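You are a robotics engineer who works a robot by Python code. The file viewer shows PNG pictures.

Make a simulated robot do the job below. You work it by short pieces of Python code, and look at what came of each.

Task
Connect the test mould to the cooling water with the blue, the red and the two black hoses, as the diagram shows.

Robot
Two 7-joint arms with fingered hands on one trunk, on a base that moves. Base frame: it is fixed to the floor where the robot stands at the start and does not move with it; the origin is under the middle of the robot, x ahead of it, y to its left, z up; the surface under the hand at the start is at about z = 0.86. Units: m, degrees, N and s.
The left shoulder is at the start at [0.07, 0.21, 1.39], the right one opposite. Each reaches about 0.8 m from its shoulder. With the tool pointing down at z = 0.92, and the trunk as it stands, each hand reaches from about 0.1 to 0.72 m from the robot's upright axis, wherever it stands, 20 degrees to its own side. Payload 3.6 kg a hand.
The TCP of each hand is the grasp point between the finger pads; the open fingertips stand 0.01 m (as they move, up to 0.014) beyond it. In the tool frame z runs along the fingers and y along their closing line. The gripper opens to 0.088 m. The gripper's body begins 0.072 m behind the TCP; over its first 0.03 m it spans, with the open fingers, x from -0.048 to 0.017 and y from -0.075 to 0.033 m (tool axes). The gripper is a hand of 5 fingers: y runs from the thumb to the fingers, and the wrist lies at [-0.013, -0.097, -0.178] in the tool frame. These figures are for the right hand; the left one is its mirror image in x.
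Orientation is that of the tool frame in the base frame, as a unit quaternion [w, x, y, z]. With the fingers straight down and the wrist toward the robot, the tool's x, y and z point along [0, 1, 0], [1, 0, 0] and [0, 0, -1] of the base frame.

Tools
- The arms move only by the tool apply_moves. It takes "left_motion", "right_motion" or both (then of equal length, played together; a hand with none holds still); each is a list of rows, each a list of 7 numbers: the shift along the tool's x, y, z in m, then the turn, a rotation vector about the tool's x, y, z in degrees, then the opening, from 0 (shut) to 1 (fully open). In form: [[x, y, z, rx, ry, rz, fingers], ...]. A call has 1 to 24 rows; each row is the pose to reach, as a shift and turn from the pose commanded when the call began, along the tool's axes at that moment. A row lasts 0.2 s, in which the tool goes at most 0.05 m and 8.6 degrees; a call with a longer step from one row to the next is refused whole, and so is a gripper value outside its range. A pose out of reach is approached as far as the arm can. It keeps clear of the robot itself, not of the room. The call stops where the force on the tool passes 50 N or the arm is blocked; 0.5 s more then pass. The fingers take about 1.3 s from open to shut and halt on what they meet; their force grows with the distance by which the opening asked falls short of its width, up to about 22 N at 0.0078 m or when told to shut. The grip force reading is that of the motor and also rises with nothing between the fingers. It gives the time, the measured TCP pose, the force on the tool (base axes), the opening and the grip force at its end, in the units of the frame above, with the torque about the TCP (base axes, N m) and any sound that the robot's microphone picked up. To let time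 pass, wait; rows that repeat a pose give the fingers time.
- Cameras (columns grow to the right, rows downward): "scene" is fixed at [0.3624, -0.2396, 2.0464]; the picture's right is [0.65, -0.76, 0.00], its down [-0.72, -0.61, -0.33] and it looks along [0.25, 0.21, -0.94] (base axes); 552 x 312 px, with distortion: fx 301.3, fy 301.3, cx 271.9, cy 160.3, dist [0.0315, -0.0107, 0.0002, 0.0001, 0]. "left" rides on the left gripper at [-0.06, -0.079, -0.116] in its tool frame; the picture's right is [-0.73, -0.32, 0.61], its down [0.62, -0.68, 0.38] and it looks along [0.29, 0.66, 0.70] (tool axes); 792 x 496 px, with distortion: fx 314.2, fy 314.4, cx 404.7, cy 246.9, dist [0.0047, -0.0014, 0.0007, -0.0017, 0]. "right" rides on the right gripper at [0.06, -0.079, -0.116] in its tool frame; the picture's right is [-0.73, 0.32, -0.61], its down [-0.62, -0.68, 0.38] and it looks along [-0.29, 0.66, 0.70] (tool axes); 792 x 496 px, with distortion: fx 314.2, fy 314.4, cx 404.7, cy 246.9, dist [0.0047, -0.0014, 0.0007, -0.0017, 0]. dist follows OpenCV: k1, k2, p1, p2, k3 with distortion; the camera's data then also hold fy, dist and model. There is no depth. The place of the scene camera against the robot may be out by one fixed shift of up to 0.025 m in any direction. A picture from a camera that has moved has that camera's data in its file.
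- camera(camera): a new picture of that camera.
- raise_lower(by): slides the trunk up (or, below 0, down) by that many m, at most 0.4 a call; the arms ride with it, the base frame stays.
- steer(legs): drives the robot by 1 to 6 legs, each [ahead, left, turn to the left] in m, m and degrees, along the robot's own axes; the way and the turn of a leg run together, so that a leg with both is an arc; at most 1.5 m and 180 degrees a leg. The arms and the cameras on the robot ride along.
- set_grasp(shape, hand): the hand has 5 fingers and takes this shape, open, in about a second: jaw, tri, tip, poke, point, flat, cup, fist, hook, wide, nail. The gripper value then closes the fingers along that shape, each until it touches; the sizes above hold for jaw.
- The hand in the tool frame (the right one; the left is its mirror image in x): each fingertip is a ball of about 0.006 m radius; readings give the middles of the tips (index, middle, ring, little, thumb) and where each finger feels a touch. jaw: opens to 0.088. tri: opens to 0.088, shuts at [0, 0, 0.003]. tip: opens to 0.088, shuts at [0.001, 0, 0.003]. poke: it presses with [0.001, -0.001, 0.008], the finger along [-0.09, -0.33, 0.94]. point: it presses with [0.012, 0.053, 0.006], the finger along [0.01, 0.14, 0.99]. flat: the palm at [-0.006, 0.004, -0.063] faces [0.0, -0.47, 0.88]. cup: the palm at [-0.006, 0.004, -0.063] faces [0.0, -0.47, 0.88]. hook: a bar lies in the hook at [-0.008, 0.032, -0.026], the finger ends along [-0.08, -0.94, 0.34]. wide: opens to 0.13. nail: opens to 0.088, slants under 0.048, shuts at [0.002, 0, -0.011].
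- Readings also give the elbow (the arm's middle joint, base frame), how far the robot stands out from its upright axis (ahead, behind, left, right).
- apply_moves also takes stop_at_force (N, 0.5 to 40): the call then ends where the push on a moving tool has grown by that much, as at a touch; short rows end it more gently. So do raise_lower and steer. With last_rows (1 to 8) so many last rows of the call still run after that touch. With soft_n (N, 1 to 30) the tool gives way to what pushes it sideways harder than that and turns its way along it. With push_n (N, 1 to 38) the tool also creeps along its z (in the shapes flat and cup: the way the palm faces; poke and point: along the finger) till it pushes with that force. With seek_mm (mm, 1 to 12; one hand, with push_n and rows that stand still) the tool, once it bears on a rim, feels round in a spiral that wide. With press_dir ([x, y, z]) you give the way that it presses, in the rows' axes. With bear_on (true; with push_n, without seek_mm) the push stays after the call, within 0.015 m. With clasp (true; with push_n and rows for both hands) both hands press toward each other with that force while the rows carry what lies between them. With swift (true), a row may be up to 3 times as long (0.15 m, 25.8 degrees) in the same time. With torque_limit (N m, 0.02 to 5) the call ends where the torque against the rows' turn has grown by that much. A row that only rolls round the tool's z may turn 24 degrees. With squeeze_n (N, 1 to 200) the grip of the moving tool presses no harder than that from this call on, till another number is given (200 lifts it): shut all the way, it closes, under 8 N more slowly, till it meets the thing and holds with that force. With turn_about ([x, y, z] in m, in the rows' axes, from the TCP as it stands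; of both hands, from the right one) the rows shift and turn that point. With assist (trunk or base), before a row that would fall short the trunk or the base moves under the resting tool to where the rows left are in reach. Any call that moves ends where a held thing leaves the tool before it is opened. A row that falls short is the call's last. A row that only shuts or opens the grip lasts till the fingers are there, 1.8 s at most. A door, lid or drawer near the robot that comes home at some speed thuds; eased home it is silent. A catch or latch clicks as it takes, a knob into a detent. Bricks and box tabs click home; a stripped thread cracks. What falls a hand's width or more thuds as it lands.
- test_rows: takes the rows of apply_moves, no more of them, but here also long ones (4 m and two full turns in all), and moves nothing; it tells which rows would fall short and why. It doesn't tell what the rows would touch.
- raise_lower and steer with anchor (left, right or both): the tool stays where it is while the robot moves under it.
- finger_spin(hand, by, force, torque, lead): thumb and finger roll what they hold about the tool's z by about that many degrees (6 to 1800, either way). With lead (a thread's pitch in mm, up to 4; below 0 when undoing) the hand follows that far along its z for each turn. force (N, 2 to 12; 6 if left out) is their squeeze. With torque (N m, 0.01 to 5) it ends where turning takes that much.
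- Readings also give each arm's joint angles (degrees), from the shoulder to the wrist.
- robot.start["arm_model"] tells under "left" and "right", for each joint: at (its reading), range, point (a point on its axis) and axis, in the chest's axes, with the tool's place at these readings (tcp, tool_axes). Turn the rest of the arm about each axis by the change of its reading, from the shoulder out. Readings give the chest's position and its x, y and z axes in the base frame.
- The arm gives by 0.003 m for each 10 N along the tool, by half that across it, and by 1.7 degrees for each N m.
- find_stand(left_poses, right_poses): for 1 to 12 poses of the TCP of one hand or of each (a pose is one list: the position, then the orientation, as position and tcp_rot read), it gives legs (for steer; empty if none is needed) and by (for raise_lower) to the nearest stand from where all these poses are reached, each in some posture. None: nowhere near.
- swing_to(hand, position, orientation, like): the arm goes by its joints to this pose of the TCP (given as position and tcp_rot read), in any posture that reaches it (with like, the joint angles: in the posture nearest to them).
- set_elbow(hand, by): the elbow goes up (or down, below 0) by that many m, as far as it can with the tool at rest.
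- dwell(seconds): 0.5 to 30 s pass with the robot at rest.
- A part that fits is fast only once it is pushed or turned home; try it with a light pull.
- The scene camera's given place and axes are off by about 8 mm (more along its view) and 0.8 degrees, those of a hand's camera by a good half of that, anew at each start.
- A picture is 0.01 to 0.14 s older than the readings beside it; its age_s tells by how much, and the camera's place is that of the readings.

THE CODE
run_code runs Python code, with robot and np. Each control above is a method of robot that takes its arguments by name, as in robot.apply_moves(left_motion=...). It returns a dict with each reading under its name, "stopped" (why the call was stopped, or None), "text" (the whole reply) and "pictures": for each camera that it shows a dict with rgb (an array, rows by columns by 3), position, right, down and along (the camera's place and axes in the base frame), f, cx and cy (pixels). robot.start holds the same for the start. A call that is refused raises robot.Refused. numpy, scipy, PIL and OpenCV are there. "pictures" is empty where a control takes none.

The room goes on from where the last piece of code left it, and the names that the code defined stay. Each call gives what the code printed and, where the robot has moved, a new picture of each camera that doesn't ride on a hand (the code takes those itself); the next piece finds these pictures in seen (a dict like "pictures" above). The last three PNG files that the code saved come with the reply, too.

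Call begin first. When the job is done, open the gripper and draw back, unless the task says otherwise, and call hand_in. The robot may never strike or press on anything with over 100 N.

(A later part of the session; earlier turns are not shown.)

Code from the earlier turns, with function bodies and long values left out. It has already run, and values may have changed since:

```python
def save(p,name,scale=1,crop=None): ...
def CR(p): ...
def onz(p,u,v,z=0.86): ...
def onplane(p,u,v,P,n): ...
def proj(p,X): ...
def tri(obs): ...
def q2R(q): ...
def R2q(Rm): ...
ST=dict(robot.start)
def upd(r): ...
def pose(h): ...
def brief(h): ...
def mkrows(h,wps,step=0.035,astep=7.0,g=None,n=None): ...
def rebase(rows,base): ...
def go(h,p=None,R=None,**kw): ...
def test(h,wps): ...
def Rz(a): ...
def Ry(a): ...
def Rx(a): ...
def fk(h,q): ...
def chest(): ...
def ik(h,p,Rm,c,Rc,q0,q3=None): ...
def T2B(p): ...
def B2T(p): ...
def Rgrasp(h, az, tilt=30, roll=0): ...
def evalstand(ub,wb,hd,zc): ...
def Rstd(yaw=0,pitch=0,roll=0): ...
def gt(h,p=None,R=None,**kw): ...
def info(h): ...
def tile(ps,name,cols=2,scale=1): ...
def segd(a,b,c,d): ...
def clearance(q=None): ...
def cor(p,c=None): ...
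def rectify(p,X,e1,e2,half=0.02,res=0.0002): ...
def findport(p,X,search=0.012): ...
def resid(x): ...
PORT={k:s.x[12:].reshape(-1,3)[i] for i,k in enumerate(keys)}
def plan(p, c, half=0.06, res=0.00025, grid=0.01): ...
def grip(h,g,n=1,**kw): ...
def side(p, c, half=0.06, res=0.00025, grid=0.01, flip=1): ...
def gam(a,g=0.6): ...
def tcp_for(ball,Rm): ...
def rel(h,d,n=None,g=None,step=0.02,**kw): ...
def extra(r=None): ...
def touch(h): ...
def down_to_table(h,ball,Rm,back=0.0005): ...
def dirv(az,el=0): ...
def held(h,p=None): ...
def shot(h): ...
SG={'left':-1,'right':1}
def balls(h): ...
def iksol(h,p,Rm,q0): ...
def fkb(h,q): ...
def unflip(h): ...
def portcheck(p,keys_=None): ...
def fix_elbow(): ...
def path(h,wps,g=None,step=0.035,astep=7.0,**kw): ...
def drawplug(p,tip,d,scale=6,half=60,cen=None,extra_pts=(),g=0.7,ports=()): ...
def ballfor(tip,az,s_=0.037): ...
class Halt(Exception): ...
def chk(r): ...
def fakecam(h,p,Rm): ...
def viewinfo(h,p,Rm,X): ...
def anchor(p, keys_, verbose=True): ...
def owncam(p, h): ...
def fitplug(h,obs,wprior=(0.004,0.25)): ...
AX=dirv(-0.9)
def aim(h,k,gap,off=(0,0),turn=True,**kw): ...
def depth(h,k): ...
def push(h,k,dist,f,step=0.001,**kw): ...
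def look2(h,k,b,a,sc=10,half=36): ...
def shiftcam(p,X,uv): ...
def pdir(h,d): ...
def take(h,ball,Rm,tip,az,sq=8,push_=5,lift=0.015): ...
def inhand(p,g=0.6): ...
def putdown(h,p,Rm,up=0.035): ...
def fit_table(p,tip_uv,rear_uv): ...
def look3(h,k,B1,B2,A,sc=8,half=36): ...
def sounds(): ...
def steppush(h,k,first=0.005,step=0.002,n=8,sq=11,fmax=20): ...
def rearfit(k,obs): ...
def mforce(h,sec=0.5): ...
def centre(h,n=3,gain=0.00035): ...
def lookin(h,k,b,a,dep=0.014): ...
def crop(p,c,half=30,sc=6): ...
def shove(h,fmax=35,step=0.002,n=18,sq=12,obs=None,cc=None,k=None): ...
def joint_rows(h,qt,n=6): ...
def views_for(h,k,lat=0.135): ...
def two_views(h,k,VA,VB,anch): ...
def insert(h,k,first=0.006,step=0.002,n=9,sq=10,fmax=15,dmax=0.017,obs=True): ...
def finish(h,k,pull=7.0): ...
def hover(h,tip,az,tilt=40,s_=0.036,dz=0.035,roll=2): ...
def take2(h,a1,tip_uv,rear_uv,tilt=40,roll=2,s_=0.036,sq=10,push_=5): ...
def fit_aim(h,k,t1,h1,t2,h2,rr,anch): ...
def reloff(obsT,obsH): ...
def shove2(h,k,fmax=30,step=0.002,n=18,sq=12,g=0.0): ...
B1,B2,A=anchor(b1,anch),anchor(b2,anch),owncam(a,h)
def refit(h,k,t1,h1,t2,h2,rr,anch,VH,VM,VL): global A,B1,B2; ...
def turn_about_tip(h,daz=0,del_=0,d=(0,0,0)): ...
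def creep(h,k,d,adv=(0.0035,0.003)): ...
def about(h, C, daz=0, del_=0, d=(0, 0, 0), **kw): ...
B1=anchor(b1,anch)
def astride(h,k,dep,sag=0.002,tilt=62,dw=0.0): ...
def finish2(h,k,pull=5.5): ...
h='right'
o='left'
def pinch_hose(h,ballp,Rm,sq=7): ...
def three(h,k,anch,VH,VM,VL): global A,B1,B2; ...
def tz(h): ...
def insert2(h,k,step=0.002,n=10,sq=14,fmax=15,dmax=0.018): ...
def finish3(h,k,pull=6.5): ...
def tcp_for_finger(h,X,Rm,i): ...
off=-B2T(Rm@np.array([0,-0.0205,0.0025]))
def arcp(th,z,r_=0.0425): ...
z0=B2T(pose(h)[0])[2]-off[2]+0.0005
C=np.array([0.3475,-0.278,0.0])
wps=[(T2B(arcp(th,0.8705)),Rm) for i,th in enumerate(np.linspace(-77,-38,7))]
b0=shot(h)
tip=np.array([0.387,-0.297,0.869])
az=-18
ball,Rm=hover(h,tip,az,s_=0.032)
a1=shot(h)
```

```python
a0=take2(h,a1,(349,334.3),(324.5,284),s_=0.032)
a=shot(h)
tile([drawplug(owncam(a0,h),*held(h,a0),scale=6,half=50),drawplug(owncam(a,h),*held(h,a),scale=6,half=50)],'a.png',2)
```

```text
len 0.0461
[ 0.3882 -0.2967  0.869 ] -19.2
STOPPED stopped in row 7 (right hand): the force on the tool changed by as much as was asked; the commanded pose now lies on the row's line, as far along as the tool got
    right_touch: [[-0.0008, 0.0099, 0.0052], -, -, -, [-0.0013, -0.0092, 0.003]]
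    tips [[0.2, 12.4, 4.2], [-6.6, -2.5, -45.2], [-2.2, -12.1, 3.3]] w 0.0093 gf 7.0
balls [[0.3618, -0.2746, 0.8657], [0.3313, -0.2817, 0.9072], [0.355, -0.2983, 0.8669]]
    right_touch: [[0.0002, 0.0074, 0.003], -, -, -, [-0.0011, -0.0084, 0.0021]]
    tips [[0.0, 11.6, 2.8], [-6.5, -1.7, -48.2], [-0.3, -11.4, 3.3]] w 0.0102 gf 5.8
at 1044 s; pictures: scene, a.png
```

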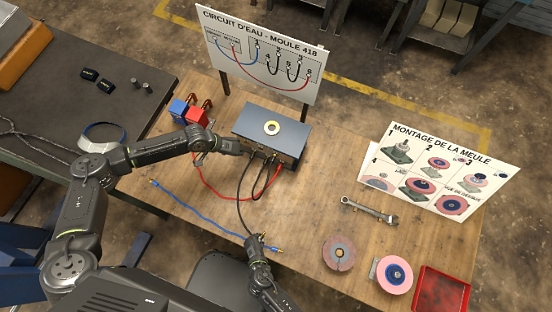

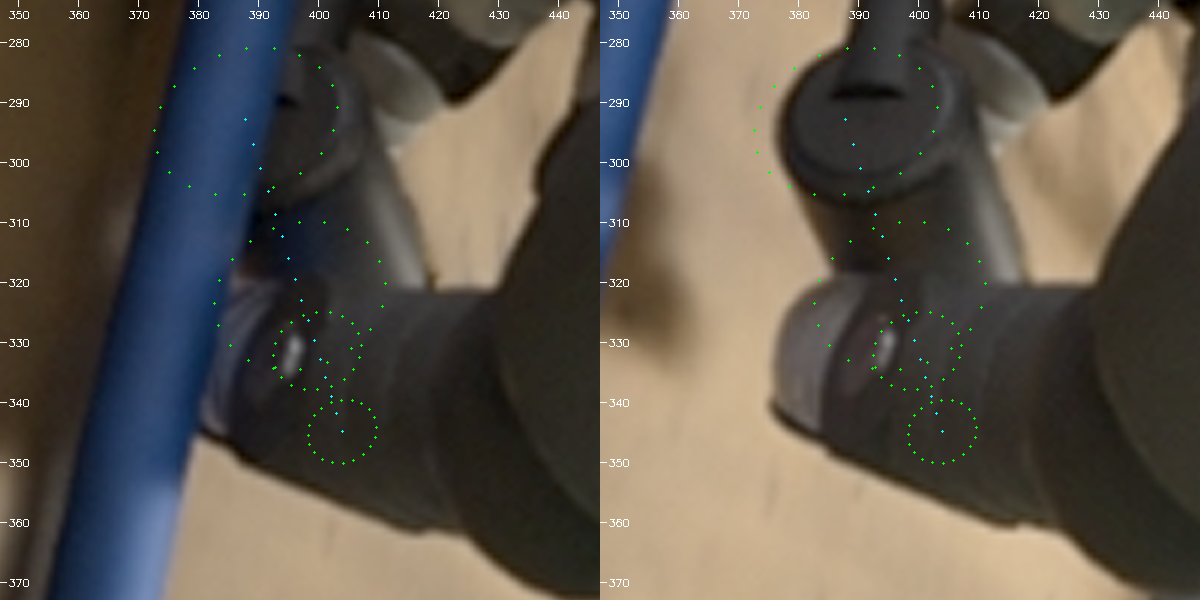

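```python
k='2';P=B2T(PORT[k])
VL=([0.595,P[1]+0.14,P[2]+0.02],Rgrasp(o,14,15));VH=([0.63,P[1]+0.105,P[2]+0.15],Rgrasp(o,5,5));VM=([0.605,P[1]+0.135,1.09],Rgrasp(o,10,10))
chk(gt(o,*VL));print(clearance())
for pp,az_ in [([0.37,-0.27,0.92],-15),([0.40,-0.22,0.96],-8),([0.44,-0.165,0.995],-3),([0.51,-0.15,1.0],-1),([0.57,-0.158,0.985],-1)]:
    chk(gt(h,pp,Rgrasp(h,az_,40,SG[h]*2),step=0.02,astep=5));touch(h)
a=shot(o);b=shot(h);tile([a,b],'b.png',1)
```

```text
left T [ 0.595  -0.0202  0.9965] elb [0.29 0.22 1.24] F [-0.4 -0.6  0.3] w 0.0275 gf 0.1 j [55, 46, -72, 86, 85, -44, -53]
0.14537877228656176
right T [ 0.3671 -0.2712  0.9214] elb [ 0.13 -0.61  1.13] F [-0.4 -0.6 -0.4] w 0.0102 gf 5.8 j [5, 45, -67, 124, -22, -43, 4]
    right_touch: [[0.0001, 0.0081, 0.0027], -, -, -, [-0.0014, -0.0077, 0.0015]]
    tips [[0.0, 11.6, 2.8], [-7.1, -1.9, -48.9], [-0.3, -11.4, 3.3]] w 0.0102 gf 5.8
right T [ 0.4002 -0.2184  0.9594] elb [ 0.18 -0.59  1.12] F [-0.9  0.5 -0.8] w 0.0102 gf 5.5 j [18, 40, -71, 124, -6, -47, -7]
    right_touch: [[0.0003, 0.0078, 0.003], -, -, -, [-0.001, -0.0077, 0.0024]]
    tips [[0.0, 11.6, 2.8], [-7.1, -1.9, -48.9], [-0.3, -11.4, 3.3]] w 0.0102 gf 5.5
right T [ 0.4414 -0.1641  0.9951] elb [ 0.24 -0.54  1.13] F [-0.  -0.1 -0.8] w 0.0102 gf 6.3 j [30, 31, -73, 120, 7, -51, -14]
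    right_touch: [[-0.0004, 0.0076, 0.0022], -, -, -, [-0.0008, -0.0069, 0.0019]]
    tips [[0.0, 11.6, 2.8], [-7.1, -1.9, -48.9], [-0.3, -11.4, 3.3]] w 0.0102 gf 6.3
right T [ 0.5083 -0.15    0.9989] elb [ 0.29 -0.52  1.15] F [-0.3 -0.4  0.1] w 0.0099 gf 5.6 j [40, 28, -74, 107, 18, -44, -18]
    right_touch: [[-0.0005, 0.0079, 0.0031], -, -, -, [-0.002, -0.0071, 0.0013]]
    tips [[1.0, 12.3, 3.4], [-7.1, -1.9, -48.9], [-1.6, -12.0, 2.8]] w 0.0099 gf 5.6
right T [ 0.571  -0.158   0.9856] elb [ 0.32 -0.51  1.17] F [-0.2 -0.2  0.1] w 0.01 gf 6.0 j [47, 25, -76, 93, 30, -35, -26]
    right_touch: [[-0.0006, 0.0077, 0.0032], -, -, -, [-0.0015, -0.0068, 0.0025]]
    tips [[1.0, 12.3, 3.4], [-7.1, -1.9, -48.9], [0.0, -12.6, 3.2]] w 0.01 gf 6.0
at 1052 s; pictures: scene, b.png
```

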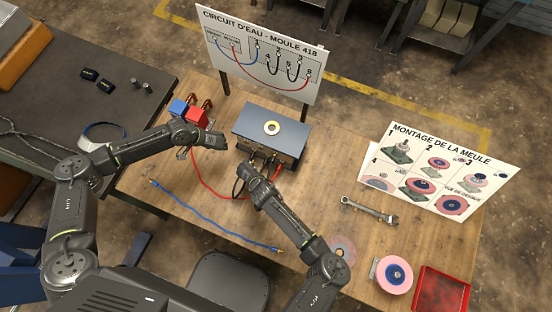

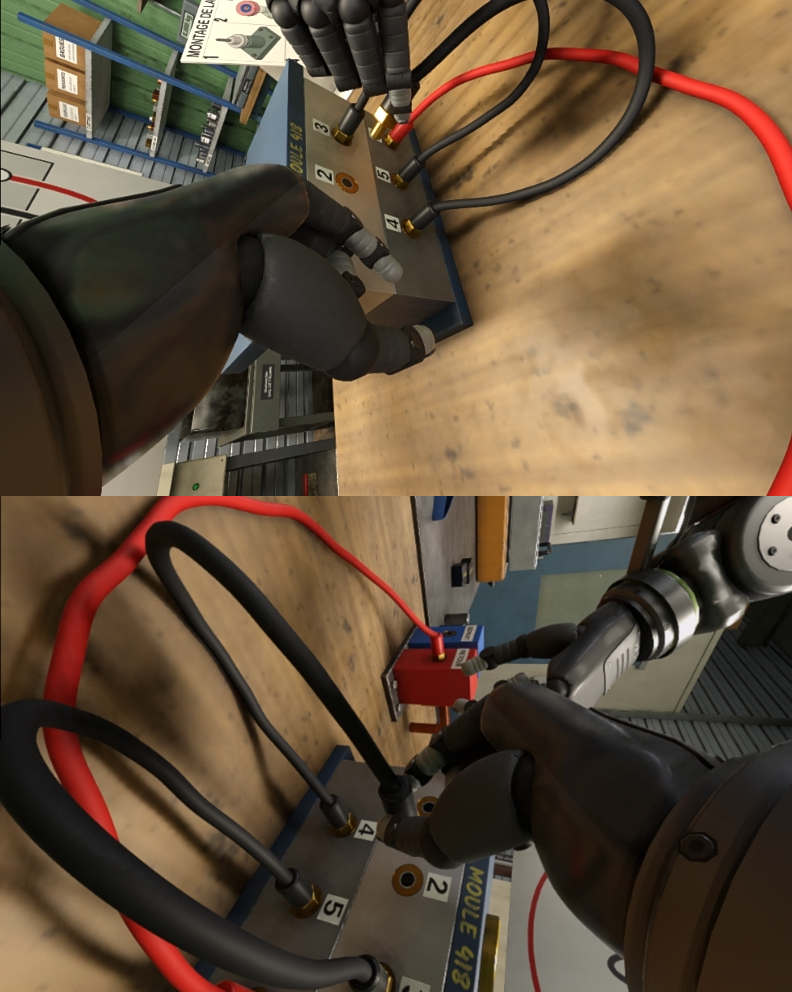

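```python
anch=['1','2']
chk(aim(h,k,0.014,step=0.012,astep=5));depth(h,k)
three(h,k,anch,VH,VM,VL);print(clearance())
```

```text
depth mm -13.4 lateral [-0.8 -0.9] F [0.5 1.2 0. ]
left T [ 0.6052 -0.0238  1.0912] elb [0.31 0.22 1.27] F [0.7 1.2 0.5] w 0.0275 gf 0.0 j [65, 46, -69, 86, 95, -59, -53]
left T [ 0.6295 -0.0574  1.1268] elb [0.35 0.17 1.29] F [1.1 0.2 0.3] w 0.0275 gf 0.1 j [72, 35, -68, 72, 100, -70, -58]
left T [ 0.6051 -0.0287  1.0906] elb [0.31 0.21 1.27] F [-0.4 -0.6 -0.4] w 0.0275 gf 0.0 j [64, 45, -68, 86, 93, -59, -53]
left T [ 0.5947 -0.0188  0.9966] elb [0.29 0.21 1.24] F [ 0.2 -0.1  0. ] w 0.0275 gf 0.1 j [55, 46, -72, 86, 85, -44, -53]
    right_touch: [[-0.0007, 0.0076, 0.0032], -, -, -, [-0.001, -0.0067, 0.0022]]
    tips [[1.0, 12.3, 3.4], [-7.1, -1.9, -48.9], [0.0, -12.6, 3.2]] w 0.01 gf 5.0
depth mm -13.4 lateral [-0.9 -0.7] F [-0.6 -0.  -0.1]
anchored 1 [-0.5 -0.2 -0.4]
anchored 1 [-1.4  0.4 -0.7]
0.1449545958046937
at 1059 s; pictures: scene, s.png
```

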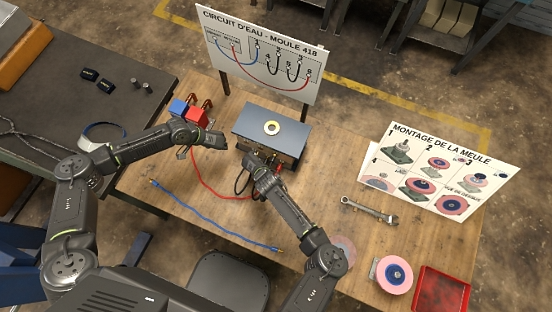

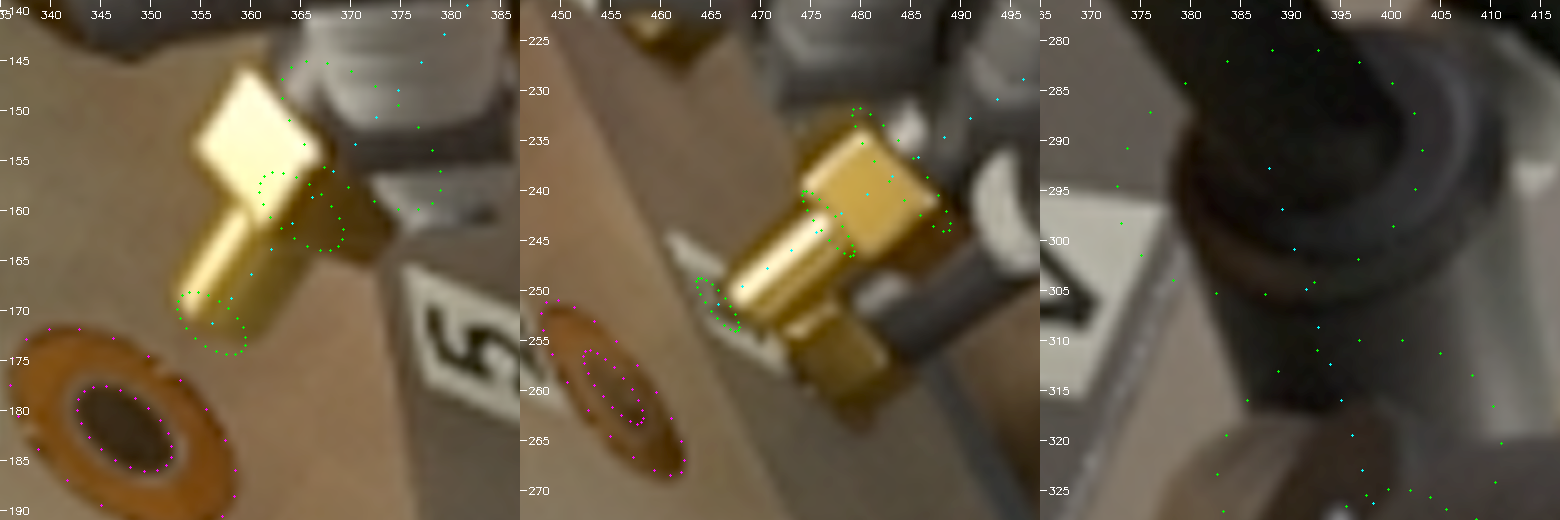

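```python
refit(h,k,(356.7,170.5),(363.3,160.8),(468.7,252),(478,243.8),(393,292.5),anch,VH,VM,VL)
```

```text
res [-0.3  1.6  1.4 -1.6 -1.  -0.1  0.1 -0.9  0.1 -0.4 -0.   0.  -0.9 -0.1 -0.2] sd [0.3 0.9 0.9 1.2 1.8]
tip [ 0.6399 -0.1587  0.9784] az 3.6 el -2.4 grip point in tool [ 3.7 -0.8 -4. ]
depth mm -2.7 lateral [-1.7  1.6] F [ 0.3 -0.4 -1. ]
    right_touch: [[0.001, 0.0083, 0.0029], -, -, -, [0.0006, -0.0075, 0.002]]
    tips [[1.0, 12.3, 3.4], [-7.1, -1.9, -48.9], [1.6, -12.2, 3.4]] w 0.01 gf 6.1
left T [ 0.6057 -0.0281  1.0921] elb [0.32 0.21 1.27] F [-0.1  0.7 -0.2] w 0.0275 gf 0.1 j [65, 45, -69, 85, 94, -59, -52]
left T [ 0.6298 -0.056   1.1259] elb [0.35 0.17 1.29] F [0.2 0.3 0.4] w 0.0275 gf 0.1 j [71, 35, -68, 72, 100, -70, -58]
left T [ 0.6053 -0.0265  1.0903] elb [0.31 0.21 1.27] F [-0.5 -0.  -0.7] w 0.0274 gf 0.1 j [64, 46, -68, 85, 94, -59, -53]
left T [ 0.5933 -0.0211  0.9976] elb [0.29 0.22 1.24] F [0.2 0.6 0.1] w 0.0274 gf 0.1 j [55, 46, -72, 86, 84, -44, -52]
depth mm -2.6 lateral [-1.9  1.7] F [ 1.2  0.5 -1. ]
anchored 1 [-0.2  0.3 -0.8]
anchored 1 [-1.  -0.5 -0.2]
at 1066 s; pictures: scene, s.png
```

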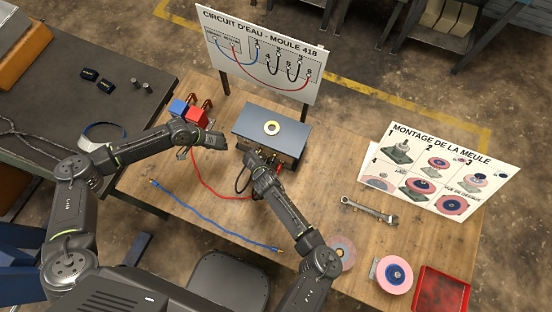

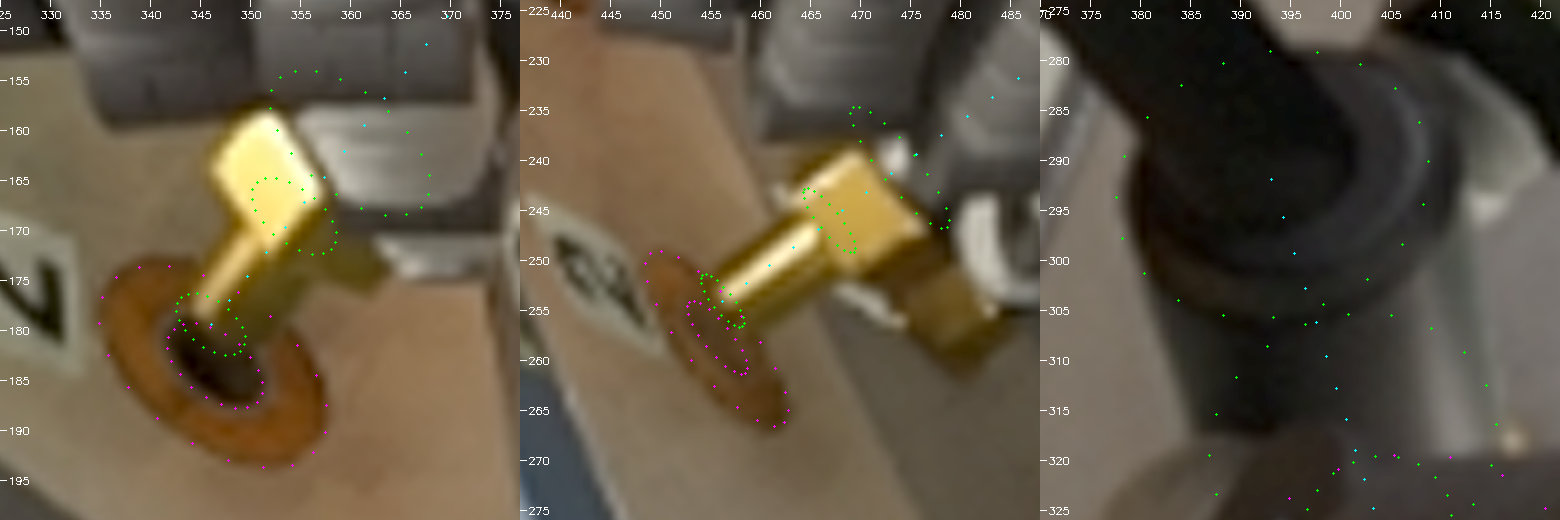

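```python
H=[(B1,(346.5,183.3)),(B2,(455.7,258))]
d1=reloff([(B1,(347.6,179.7)),(B2,(457,255.3))],H)
d2=reloff([(B1,(354.3,171.5)),(B2,(466.7,248))],H)
```

```text
tip-hole mm [-2.7 -1.5  0.3] res [0.3 0.3] [0.2 0.2] hole-PORT [-0.1  0.2  0.1]
tip-hole mm [-15.4  -0.2   1.2] res [0.4 0.4] [0.2 0.2] hole-PORT [-0.1  0.2  0.1]
at 1066 s; pictures: none, as the robot has not moved
```

```python
about(h,held(h)[0],daz=2.5,d=(0,0.0016,-0.0007))
r=creep(h,k,[0,0,0],adv=(0.003,0.002,0.002))
```

```text
depth mm -3.6 lateral [ 0.3 -0. ] F [-0.1  0.6 -0.4]
depth mm 0.6 lateral [ 0.  -0.9] F [ 0.2  0.8 -0.7]
depth mm 1.1 lateral [ 1.6 -1.6] F [ 0.5 -0.9 -0.4]
depth mm 3.1 lateral [ 2.  -1.2] F [-1.  -0.3 -0.8]
    right_touch: [[-0.0001, 0.0078, 0.003], -, -, -, [-0.001, -0.007, 0.0025]]
    tips [[1.4, 10.3, 4.3], [-7.1, -1.9, -48.9], [-1.6, -12.5, 3.2]] w 0.0093 gf 5.9
at 1069 s; pictures: scene, a.png
```

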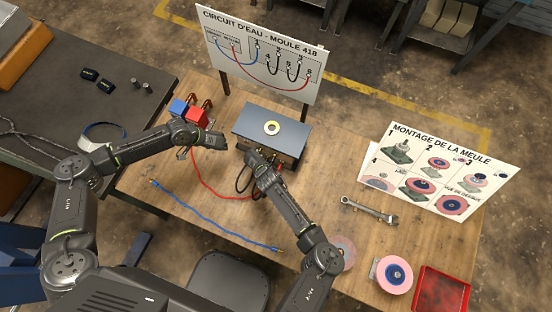

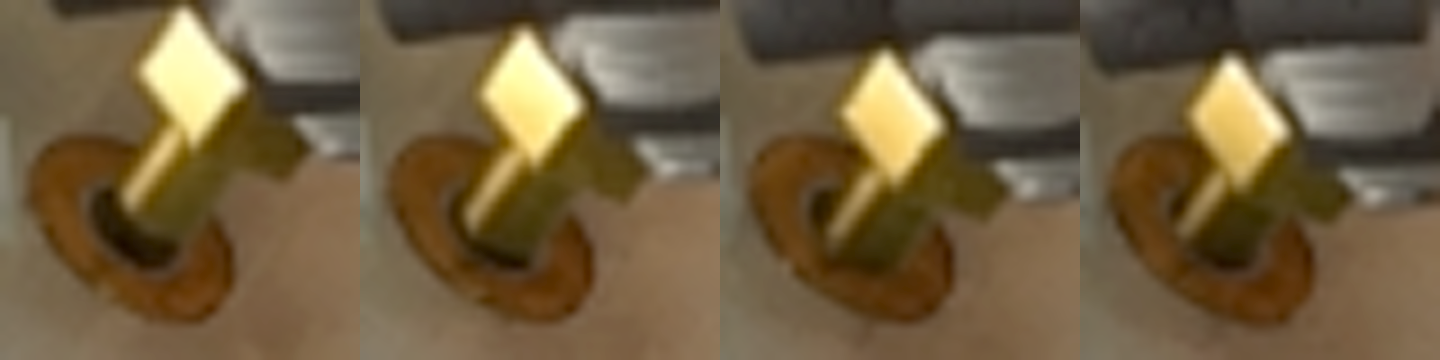

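```python
r=insert2(h,k,sq=12.5,fmax=17,n=11,dmax=0.019);touch(h)
```

```text
depth mm 4.8 lateral [ 1.  -0.6] F [-2.7  1.  -1.1]
     w 0.0093 gf 11.6 touch z 2.4 []
depth mm 7.6 lateral [-0.8  1. ] F [-2.7 -1.7  0.5]
     w 0.0092 gf 12.5 touch z 2.4 []
depth mm 8.1 lateral [-0.6  1.3] F [-5.2 -3.2 -0.5]
     w 0.0092 gf 12.0 touch z 2.3 []
depth mm 9.8 lateral [1.3 0.1] F [-6.3 -0.9  0.2]
     w 0.0093 gf 12.6 touch z 1.8 []
depth mm 10.9 lateral [0.5 0.5] F [-6.  -1.3 -0.4]
     w 0.0093 gf 12.4 touch z 2.6 []
depth mm 13.7 lateral [0.2 1. ] F [-4.8  0.1  0.7]
     w 0.0095 gf 12.8 touch z 2.4 []
depth mm 14.0 lateral [0.8 0.4] F [-7.2  3.  -1.8]
     w 0.01 gf 12.7 touch z 2.4 []
depth mm 14.3 lateral [ 1.1 -0.1] F [-11.3   2.9  -1.3]
     w 0.0101 gf 12.0 touch z 2.2 []
depth mm 16.3 lateral [ 1.8 -0.1] F [-14.9   1.4  -0.9]
     w 0.0104 gf 12.3 touch z 2.8 []
depth mm 16.5 lateral [ 2.6 -1.8] F [-16.1  -0.7  -1.2]
     w 0.0107 gf 12.8 touch z 2.0 []
depth mm 20.7 lateral [ 1.9 -2.6] F [-13.5  -0.5  -3.1]
     w 0.0105 gf 12.5 touch z 2.0 ['heard: snap']
    right_touch: [[-0.0001, 0.0074, 0.0023], -, -, -, [0.0011, -0.0082, 0.0017]]
    tips [[1.7, 9.1, 2.9], [-7.1, -1.9, -48.9], [1.2, -10.5, 3.4]] w 0.0105 gf 12.5
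at 1078 s; pictures: scene, a.png
```

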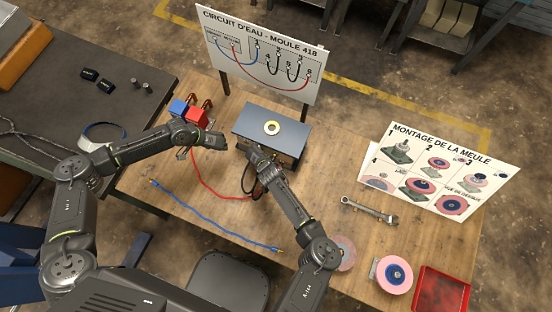

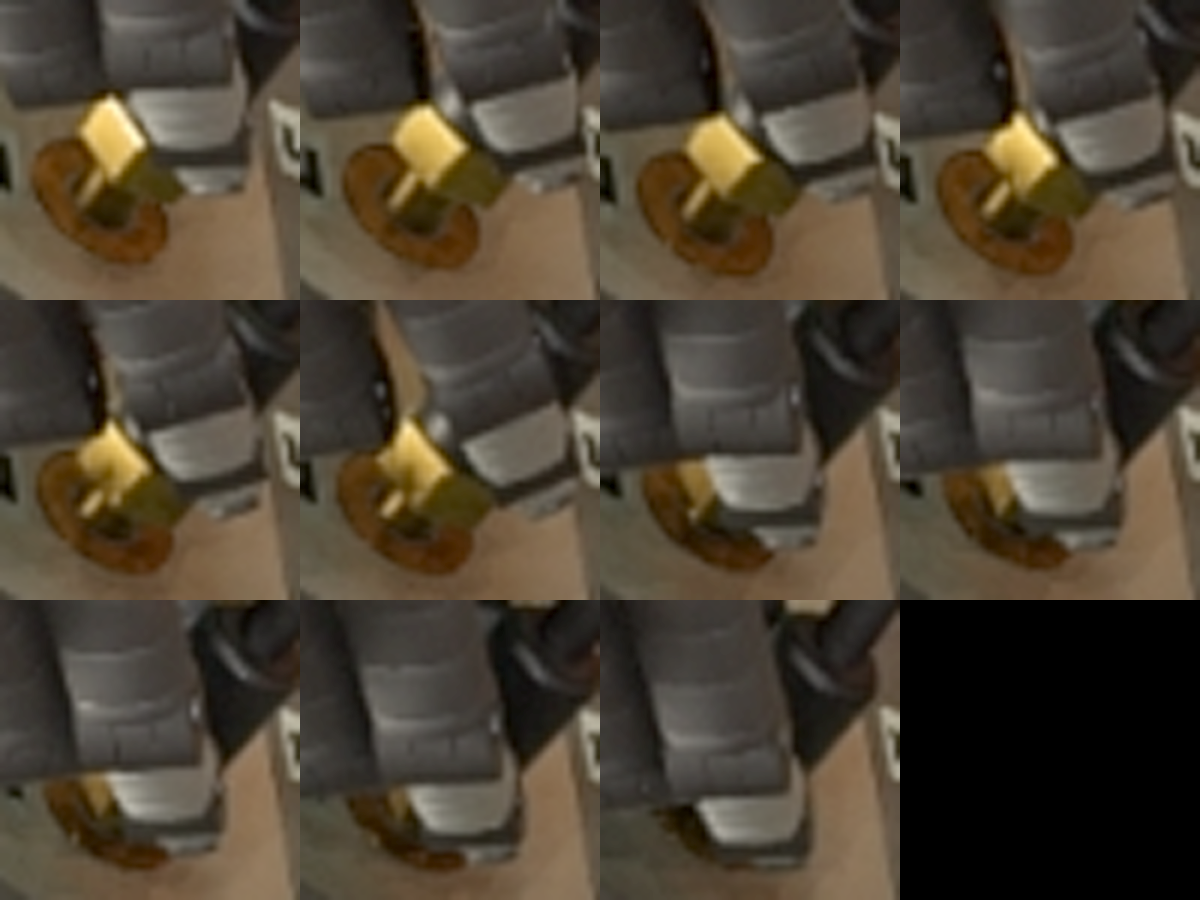

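```python
finish3(h,k)
chk(gt(h,[0.55,-0.22,1.06],Rgrasp(h,-5,30,0),step=0.025))
chk(gt(h,[0.45,-0.31,1.03],Rgrasp(h,-15,20,0),step=0.03))
chk(gt(h,[0.40,-0.35,0.97],Rgrasp(h,-30,12,0),step=0.03))
b=shot(h);save(b,'b.png');save(plan(owncam(b,h),[0.37,-0.33,0.869],half=0.09,res=0.0003,grid=0.01),'c.png')
```

```text
depth mm 19.2 lateral [ 0.9 -4. ] F [-5.  -0.9 -2.7]
pull: depth mm 11.6 lateral [-0.3 -6.2] F [  7.6  -0.8 -10.4]
[]
depth mm 12.1 lateral [-0.3 -6. ] F [ -0.8  -2.6 -11.9]
[]
right T [ 0.5523 -0.2203  1.0605] elb [ 0.32 -0.57  1.22] F [ 0.1  0.1 -0.1] w 0.0271 gf 0.1 j [56, 37, -74, 108, 48, -48, -23]
right T [ 0.4484 -0.3113  1.0322] elb [ 0.24 -0.65  1.23] F [ 0.2 -0.3 -0.2] w 0.0271 gf 0.1 j [44, 58, -72, 128, 43, -48, -8]
right T [ 0.3979 -0.3496  0.9697] elb [ 0.19 -0.67  1.22] F [ 0.5 -0.1  0.2] w 0.0271 gf 0.1 j [28, 63, -70, 129, 28, -43, 11]
at 1092 s; pictures: scene, a.png, b.png, c.png
```

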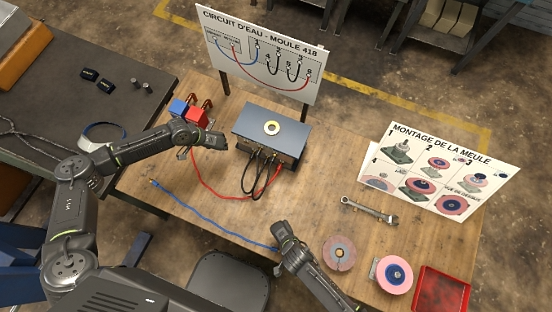

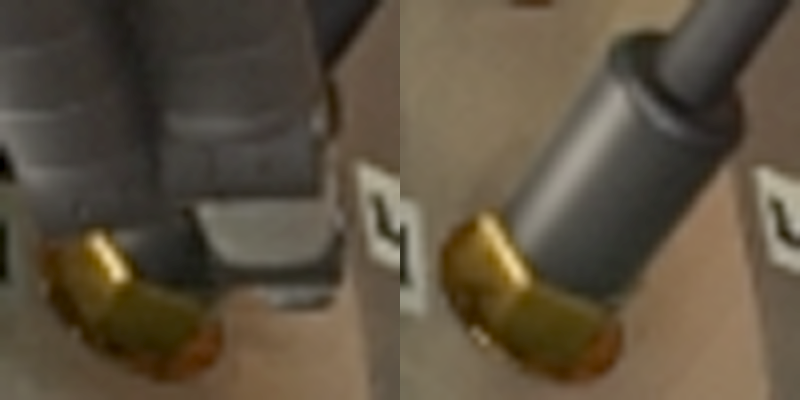

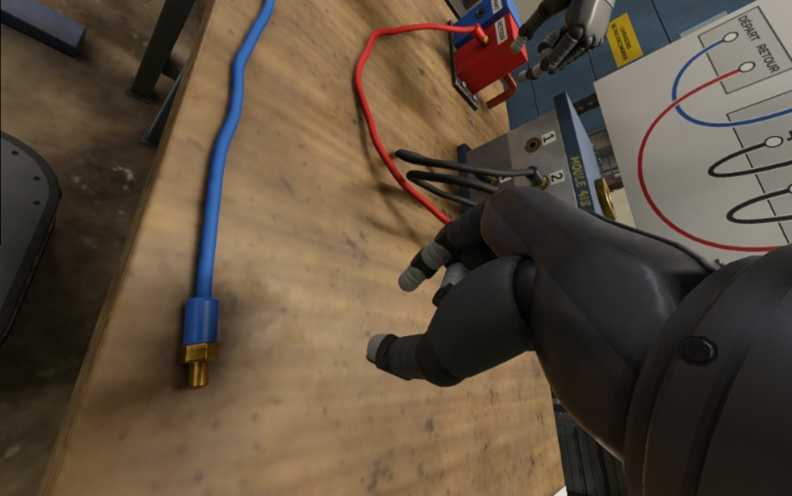

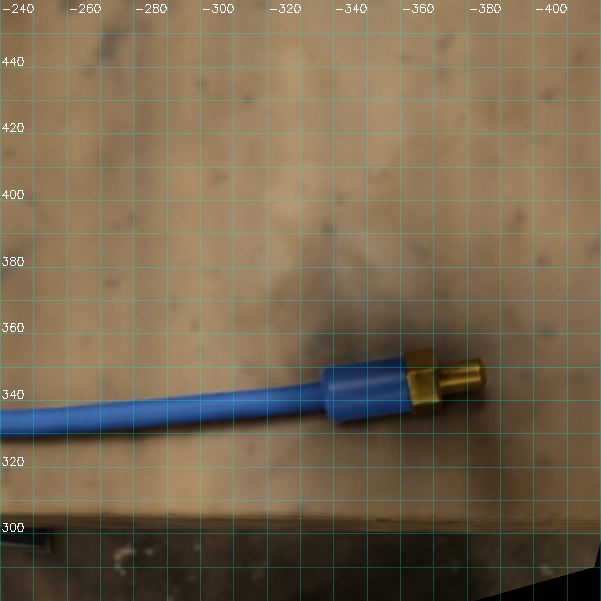

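```python
h='left';o='right'
chk(gt(h,[0.52,0.03,1.01],Rgrasp(h,25,25),step=0.03));print(clearance())
chk(gt(h,[0.42,0.12,0.98],Rgrasp(h,55,25),step=0.03));print(clearance())
a=shot(h);save(a,'b.png');save(plan(owncam(a,h),[0.39,0.19,0.869],half=0.12,res=0.0004,grid=0.02),'c.png')
```

```text
elbow moved; clearance 0.108
left T [0.5187 0.0278 1.0087] elb [0.2  0.27 1.23] F [0.6 0.3 0. ] w 0.0274 gf 0.1 j [32, 62, -56, 113, 50, -40, -23]
0.10913174109045932
left T [0.4203 0.1216 0.9822] elb [0.12 0.31 1.28] F [-0.2 -0.3  0.4] w 0.0274 gf 0.0 j [-1, 78, -41, 128, 6, -42, 35]
0.14056832819113205
at 1099 s; pictures: scene, b.png, c.png
```

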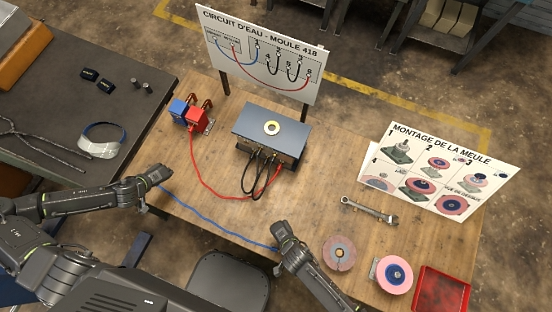

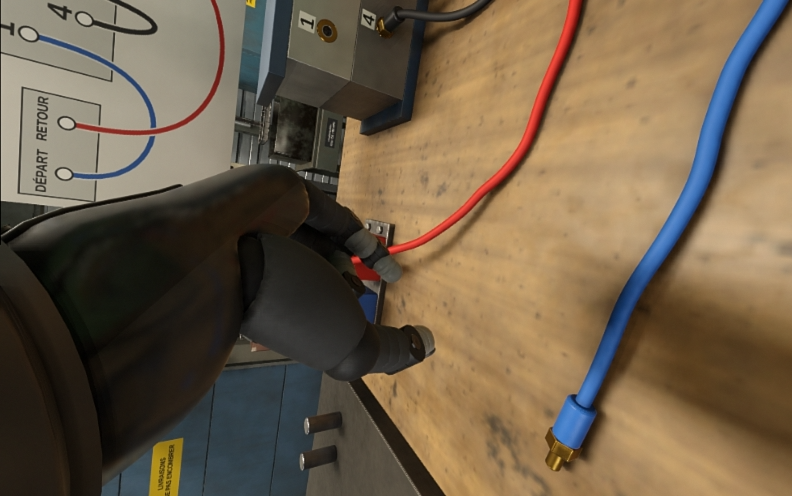

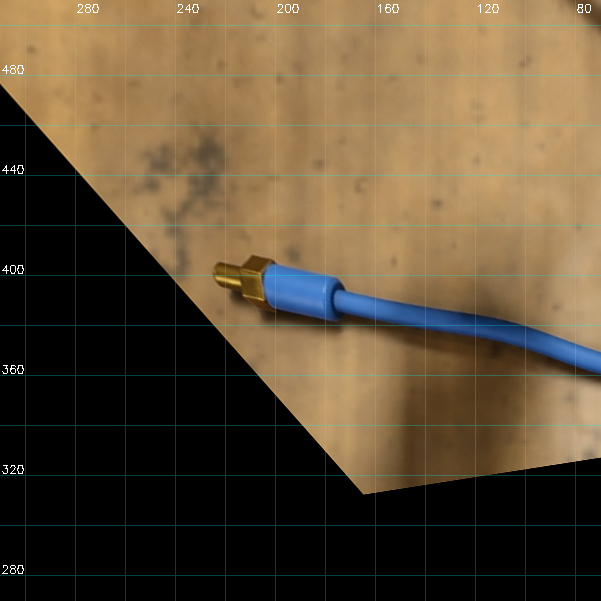

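```python
print([l for l in ST['text'].split('\n') if 'chest' in l or 'stands' in l or 'base' in l.split(':')[0]])
tip=np.array([0.400,0.223,0.869]);az=78
ball=ballfor(tip,az,0.032);Rm=Rgrasp(h,az,40,SG[h]*2)
print(test(h,[(T2B(tcp_for(ball,Rm)+[0,0,0.035]),Rm),(T2B(tcp_for(ball,Rm)),Rm)]))
q,e,el=iksol(h,tcp_for(ball,Rm),Rm,[-20,40,-20,115,-20,-42,20]);print(q.round(),e,el,clearance(q))
P=B2T(PORT['D']);Rd=Rgrasp(h,-1,40,-2)
print(test(h,[(T2B(tcp_for(P-AX*0.014,Rd)),Rd)]))
```

```text
['stands out: [0.426, 0.267, 0.579, 0.539]', 'chest position: [0.0859, -0.1802, 1.3609]', 'chest axes: [[0.9566, 0.2915, -0.0014], [-0.2915, 0.9566, -0.0003], [0.0012, 0.0007, 1.0]]']
every row is in reach
left fingertips at the last pose, as now bent (base frame): [[0.343, 0.299, 0.868], [0.321, 0.274, 0.905], [0.317, 0.28, 0.919], [0.316, 0.285, 0.929], [0.302, 0.295, 0.867]]
[-23.  44. -20. 107. -30. -50.  36.] 3.885780586188048e-16 [0.0325 0.2188 1.1402] 0.20796103317336612
left hand would fall short: row 4 (row 4: the arm is stretched; short by 0.006 m and 1.0 degrees; the last pose is in reach with the trunk moved by -0.15 m; with assist the robot looks for a place from which the rows are in reach)
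left fingertips at the last pose, as now bent (base frame): [[0.564, 0.372, 0.933], [0.536, 0.389, 0.969], [0.541, 0.394, 0.984], [0.545, 0.396, 0.994], [0.553, 0.411, 0.931]]
at 1099 s; pictures: scene
```

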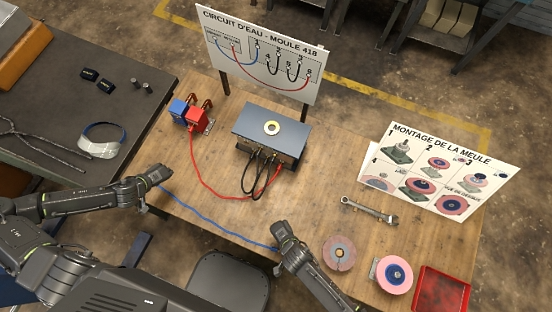

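```python
c0,Rc=chest()
def ikat(h,p,Rm,q0,dz):
    q,e,pts=ik(h,T2B(p),Rm,c0+[0,0,dz],Rc,np.array(q0,float),q0[2]);return q,e,B2T(pts[3])
for dz in (-0.06,-0.10,-0.14):
    for q3 in (-20,-40,-60):
        for nm,pp,Rr in [('home',tcp_for(P-AX*0.014,Rd),Rd),('near',tcp_for(P-AX*0.06,Rd),Rd),('mid',[0.52,0.21,0.93],Rgrasp(h,25,40,-2))]:
            q,e,el=ikat('left',pp,Rr,[40,40,q3,60,60,-30,-60],dz);print(dz,q3,nm,q.round().astype(int).tolist(),round(e,3),el.round(2),'cl',round(clearance(q),3))
for dz in (-0.10,):
    for pp,Rr in [([0.595,P[1]-0.14,0.975],Rgrasp(o,-10,15)),([0.595,P[1]-0.14,0.975],Rgrasp(o,10,15)),([0.62,P[1]-0.11,1.07],Rgrasp(o,0,5)),([0.62,P[1]-0.11,1.07],Rgrasp(o,15,10))]:
        q,e,el=ikat('right',pp,Rr,[60,20,-80,60,60,-40,-30],dz);print(q.round().astype(int).tolist(),round(e,3),el.round(2))
```

```text
-0.06 -20 home [43, 39, -20, 38, 97, -70, -139] 0.0 [0.28 0.2  1.14] cl 0.152
-0.06 -20 near [28, 49, -20, 58, 105, -65, -132] 0.0 [0.22 0.24 1.13] cl 0.105
-0.06 -20 mid [-4, 69, -20, 97, 95, -19, -88] 0.0 [0.11 0.3  1.18] cl 0.084
-0.06 -40 home [47, 44, -40, 38, 115, -64, -141] 0.0 [0.28 0.22 1.16] cl 0.14
-0.06 -40 near [35, 55, -40, 58, 121, -57, -136] 0.0 [0.22 0.26 1.16] cl 0.092
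-0.06 -40 mid [9, 76, -40, 97, 108, -11, -94] 0.0 [0.13 0.31 1.21] cl 0.078
-0.06 -60 home [53, 48, -60, 38, 132, -60, -144] 0.0 [0.28 0.22 1.18] cl 0.134
-0.06 -60 near [44, 60, -60, 58, 136, -52, -141] 0.0 [0.23 0.27 1.18] cl 0.085
-0.06 -60 mid [25, 79, -60, 97, 125, -7, -107] 0.0 [0.14 0.31 1.23] cl 0.074
-0.1 -20 home [41, 43, -20, 48, 97, -71, -131] 0.0 [0.27 0.22 1.11] cl 0.136
-0.1 -20 near [28, 53, -20, 65, 106, -65, -126] 0.0 [0.21 0.25 1.1 ] cl 0.094
-0.1 -20 mid [-4, 77, -20, 102, 95, -17, -80] 0.0 [0.12 0.31 1.18] cl 0.077
-0.1 -40 home [47, 49, -40, 48, 114, -64, -133] 0.0 [0.27 0.23 1.13] cl 0.121
-0.1 -40 near [36, 60, -40, 65, 121, -57, -130] 0.0 [0.21 0.27 1.14] cl 0.08
-0.1 -40 mid [11, 82, -40, 102, 103, -12, -84] 0.0 [0.13 0.31 1.21] cl 0.074
-0.1 -60 home [54, 53, -60, 48, 130, -58, -137] 0.0 [0.27 0.24 1.15] cl 0.112
-0.1 -60 near [47, 64, -60, 65, 134, -51, -135] 0.0 [0.22 0.28 1.16] cl 0.074
-0.1 -60 mid [29, 84, -60, 102, 109, -9, -88] 0.0 [0.14 0.32 1.22] cl 0.072
-0.14 -20 home [42, 46, -20, 54, 97, -72, -124] 0.0 [0.26 0.23 1.08] cl 0.124
-0.14 -20 near [30, 56, -20, 70, 106, -66, -120] 0.0 [0.21 0.26 1.08] cl 0.085
-0.14 -20 mid [-4, 85, -20, 106, 98, -15, -76] 0.0 [0.12 0.32 1.18] cl 0.073
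-0.14 -40 home [48, 53, -40, 54, 113, -65, -127] 0.0 [0.26 0.25 1.1 ] cl 0.108
-0.14 -40 near [38, 63, -40, 70, 120, -58, -124] 0.0 [0.21 0.28 1.11] cl 0.072
-0.14 -40 mid [14, 87, -40, 106, 101, -13, -77] 0.0 [0.12 0.32 1.19] cl 0.072
-0.14 -60 home [57, 57, -60, 54, 128, -59, -130] 0.0 [0.26 0.26 1.13] cl 0.099
-0.14 -60 near [50, 68, -60, 70, 132, -53, -129] 0.0 [0.21 0.29 1.14] cl 0.066
-0.14 -60 mid [33, 88, -60, 106, 103, -12, -78] 0.0 [0.13 0.32 1.2 ] cl 0.072
[71, -23, -81, 35, 69, -41, -29] 0.013 [ 0.36 -0.26  1.18]
[72, -23, -81, 29, 91, -43, -63] 0.022 [ 0.36 -0.26  1.18]
[82, -23, -82, 31, 95, -41, -44] 0.051 [ 0.37 -0.26  1.23]
[82, -23, -82, 30, 102, -42, -64] 0.054 [ 0.37 -0.26  1.23]
at 1099 s; pictures: none, as the robot has not moved
```

```python
def stance(yaw,dz,du=0,dw=0): return c0+T2B([du,dw,dz]),Rz(yaw)@Rc
def ikst(h,p,Rm,q0,st):
    q,e,pts=ik(h,T2B(p),Rm,st[0],st[1],np.array(q0,float),q0[2]);return q,e,B2T(pts)
def clp(Pp,tp):
    out=[]
    for a_,b_ in [([0.264,0.36],[0.27,0.75]),([-0.2,0.40],[-0.02,0.42])]:
        a_,b_=np.array(a_),np.array(b_);out+=[segd(Pp[1,:2],Pp[3,:2],a_,b_),segd(Pp[3,:2],Pp[5,:2],a_,b_),segd(Pp[5,:2],np.array(tp[:2]),a_,b_)]
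    return min(out)
for yaw,dz,du in [(10,-0.08,0),(15,-0.10,0),(15,-0.08,0.03)]:
    st=stance(yaw,dz,du);print('---',yaw,dz,du)
    for roll in (-2,10):
        Rd=Rgrasp('left',-1,40,roll)
        for nm,pp,Rr in [('home',tcp_for(P-AX*0.012,Rd),Rd),('near',tcp_for(P-AX*0.07,Rd),Rd),('mid',[0.50,0.19,0.93],Rgrasp('left',35,40,roll))]:
            q,e,pts=ikst('left',pp,Rr,[40,40,-40,60,60,-30,-60],st);print(roll,nm,q.round().astype(int).tolist(),round(e,3),pts[3].round(2),pts[5].round(2),'cl',round(clp(pts,pp),3))
    for pp,Rr in [([0.595,P[1]-0.15,0.975],Rgrasp(o,-10,15)),([0.61,P[1]-0.12,1.06],Rgrasp(o,-5,8))]:
        for q3 in (-60,-90):
            q,e,pts=ikst('right',pp,Rr,[60,20,q3,60,60,-40,-30],st);print('  R',q.round().astype(int).tolist(),round(e,3),pts[3].round(2))
```

```text
--- 10 -0.08 0
-2 home [64, 23, -40, 11, 104, -71, -149] 0.002 [0.31 0.17 1.18] [0.54 0.32 1.08] cl 0.182
-2 near [45, 42, -40, 54, 108, -64, -131] 0.0 [0.21 0.24 1.13] [0.49 0.32 1.08] cl 0.098
-2 mid [18, 62, -40, 105, 49, -27, -40] 0.0 [0.08 0.29 1.14] [0.36 0.21 1.07] cl 0.115
10 home [55, 31, -40, 40, 91, -63, -133] 0.0 [0.27 0.2  1.14] [0.54 0.29 1.09] cl 0.152
10 near [43, 44, -40, 65, 93, -59, -122] 0.0 [0.2  0.25 1.12] [0.48 0.29 1.09] cl 0.102
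10 mid [22, 58, -40, 106, 42, -43, -40] 0.0 [0.1  0.28 1.12] [0.37 0.19 1.09] cl 0.126
  R [61, -10, -60, 50, 46, -55, -25] 0.0 [ 0.38 -0.27  1.15]
  R [74, -6, -90, 50, 71, -42, -15] 0.0 [ 0.41 -0.28  1.2 ]
  R [80, -23, -60, 17, 74, -57, -45] 0.001 [ 0.37 -0.2   1.25]
  R [85, -23, -90, 15, 107, -53, -47] 0.001 [ 0.37 -0.2   1.26]
--- 15 -0.1 0
-2 home [67, 18, -40, 11, 100, -69, -147] 0.007 [0.29 0.17 1.17] [0.53 0.31 1.08] cl 0.179
-2 near [51, 35, -40, 50, 103, -67, -129] 0.0 [0.21 0.23 1.11] [0.49 0.32 1.08] cl 0.105
-2 mid [24, 55, -40, 104, 53, -34, -48] 0.0 [0.07 0.28 1.1 ] [0.36 0.21 1.07] cl 0.121
10 home [62, 22, -40, 31, 87, -66, -135] 0.0 [0.27 0.19 1.14] [0.54 0.29 1.09] cl 0.165
10 near [48, 36, -40, 61, 88, -64, -122] 0.0 [0.2  0.24 1.11] [0.48 0.29 1.09] cl 0.109
10 mid [28, 51, -40, 105, 44, -50, -47] 0.0 [0.09 0.27 1.09] [0.37 0.19 1.09] cl 0.134
  R [61, -1, -60, 62, 46, -59, -18] 0.0 [ 0.41 -0.28  1.12]
  R [77, 4, -90, 62, 67, -45, -6] 0.0 [ 0.44 -0.29  1.19]
  R [77, -9, -60, 40, 68, -63, -32] 0.0 [ 0.41 -0.23  1.21]
  R [87, -6, -90, 40, 98, -52, -30] 0.0 [ 0.42 -0.24  1.25]
--- 15 -0.08 0.03
-2 home [58, 25, -40, 28, 102, -70, -141] 0.0 [0.29 0.2  1.15] [0.54 0.32 1.08] cl 0.157
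-2 near [44, 39, -40, 59, 105, -64, -129] 0.0 [0.2  0.25 1.12] [0.49 0.32 1.08] cl 0.095
-2 mid [19, 59, -40, 107, 49, -29, -44] 0.0 [0.08 0.29 1.12] [0.36 0.21 1.07] cl 0.118
10 home [53, 29, -40, 46, 88, -64, -130] 0.0 [0.26 0.21 1.13] [0.54 0.29 1.09] cl 0.144
10 near [42, 41, -40, 69, 90, -61, -121] 0.0 [0.2  0.25 1.11] [0.48 0.29 1.09] cl 0.1
10 mid [22, 54, -40, 109, 41, -46, -43] 0.0 [0.1  0.28 1.11] [0.37 0.19 1.09] cl 0.13
  R [55, 0, -60, 69, 40, -61, -14] 0.0 [ 0.43 -0.29  1.12]
  R [74, 5, -90, 69, 59, -46, 2] 0.0 [ 0.46 -0.3   1.19]
  R [71, -6, -60, 53, 61, -64, -23] 0.0 [ 0.45 -0.25  1.2 ]
  R [85, -2, -90, 53, 89, -49, -19] 0.0 [ 0.46 -0.27  1.25]
at 1099 s; pictures: none, as the robot has not moved
```

```python
upd(robot.set_elbow(hand='left',by=-0.14));info('left');print(clearance())
chk(gt('right',[0.44,-0.33,1.03],Rgrasp('right',-25,15,0),step=0.03))
r=upd(robot.steer(legs=[[0,0,10]],anchor='both'));print(r['stopped']);info('left');info('right');print(clearance())
r=upd(robot.raise_lower(by=-0.09,anchor='both'));print(r['stopped']);info('left');info('right');print(clearance())
print([l for l in ST['text'].split('\n') if 'chest' in l or 'stands' in l or 'base' in l.split(':')[0]])
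```

```text
left T [0.4208 0.123  0.9806] elb [0.03 0.21 1.14] F [-0.1 -0.4 -0.1] w 0.0274 gf 0.0 j [-25, 39, 4, 128, 25, -55, -20]
0.21411370335040344
right T [ 0.4427 -0.3278  1.0307] elb [ 0.23 -0.66  1.23] F [ 0.2 -0.4 -0.1] w 0.0271 gf 0.1 j [42, 60, -70, 129, 42, -51, 3]
None
left T [0.4204 0.1218 0.9806] elb [0.02 0.2  1.11] F [-0.4 -0.7  0. ] w 0.0274 gf 0.1 j [-8, 37, -11, 122, 25, -59, -24]
right T [ 0.4429 -0.3279  1.0303] elb [ 0.26 -0.66  1.28] F [-0.5  0.1 -0.7] w 0.0271 gf 0.0 j [34, 74, -67, 136, 35, -44, 13]
0.21978786526876865
None
left T [0.4218 0.1211 0.9811] elb [0.05 0.22 1.04] F [ 0.5  0.5 -0.5] w 0.0274 gf 0.1 j [-1, 41, -7, 133, 32, -75, -20]
right T [ 0.4429 -0.3279  1.0303] elb [ 0.25 -0.67  1.23] F [ 0.4  0.4 -0.1] w 0.0271 gf 0.1 j [46, 80, -60, 144, 54, -53, 10]
0.20525116597310636
['stands out: [0.475, 0.267, 0.483, 0.574]', 'chest position: [0.0876, -0.1783, 1.2697]', 'chest axes: [[0.8916, 0.4529, -0.0016], [-0.4529, 0.8916, 0.0002], [0.0015, 0.0005, 1.0]]']
at 1107 s; pictures: scene
```

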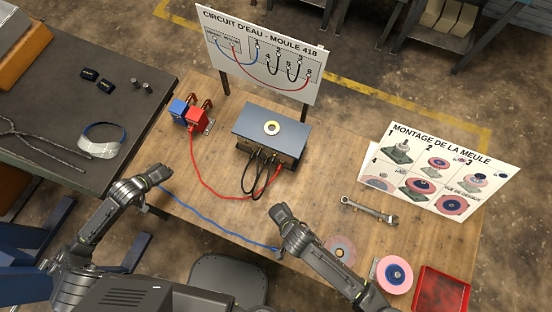

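```python
h='left';o='right'
tip=np.array([0.400,0.223,0.869]);az=78
ball=ballfor(tip,az,0.032);Rm=Rgrasp(h,az,40,SG[h]*2)
print(test(h,[(T2B(tcp_for(ball,Rm)+[0,0,0.035]),Rm),(T2B(tcp_for(ball,Rm)),Rm)]))
ball,Rm=hover(h,tip,az,s_=0.032);print(clearance())
a1=shot(h)
save(drawplug(owncam(a1,h),tip,dirv(az),scale=8,half=55,g=0.6),'a.png')
```

```text
every row is in reach
left fingertips at the last pose, as now bent (base frame): [[0.341, 0.299, 0.869], [0.319, 0.275, 0.906], [0.315, 0.281, 0.92], [0.314, 0.285, 0.93], [0.301, 0.296, 0.868]]
left T [0.3921 0.1926 0.9059] elb [-0.01  0.17  1.01] F [-0.4 -0.2  0.2] w 0.0274 gf 0.1 j [-17, 31, -7, 127, -9, -62, -6]
0.21016986958306372
at 1108 s; pictures: scene, a.png
```

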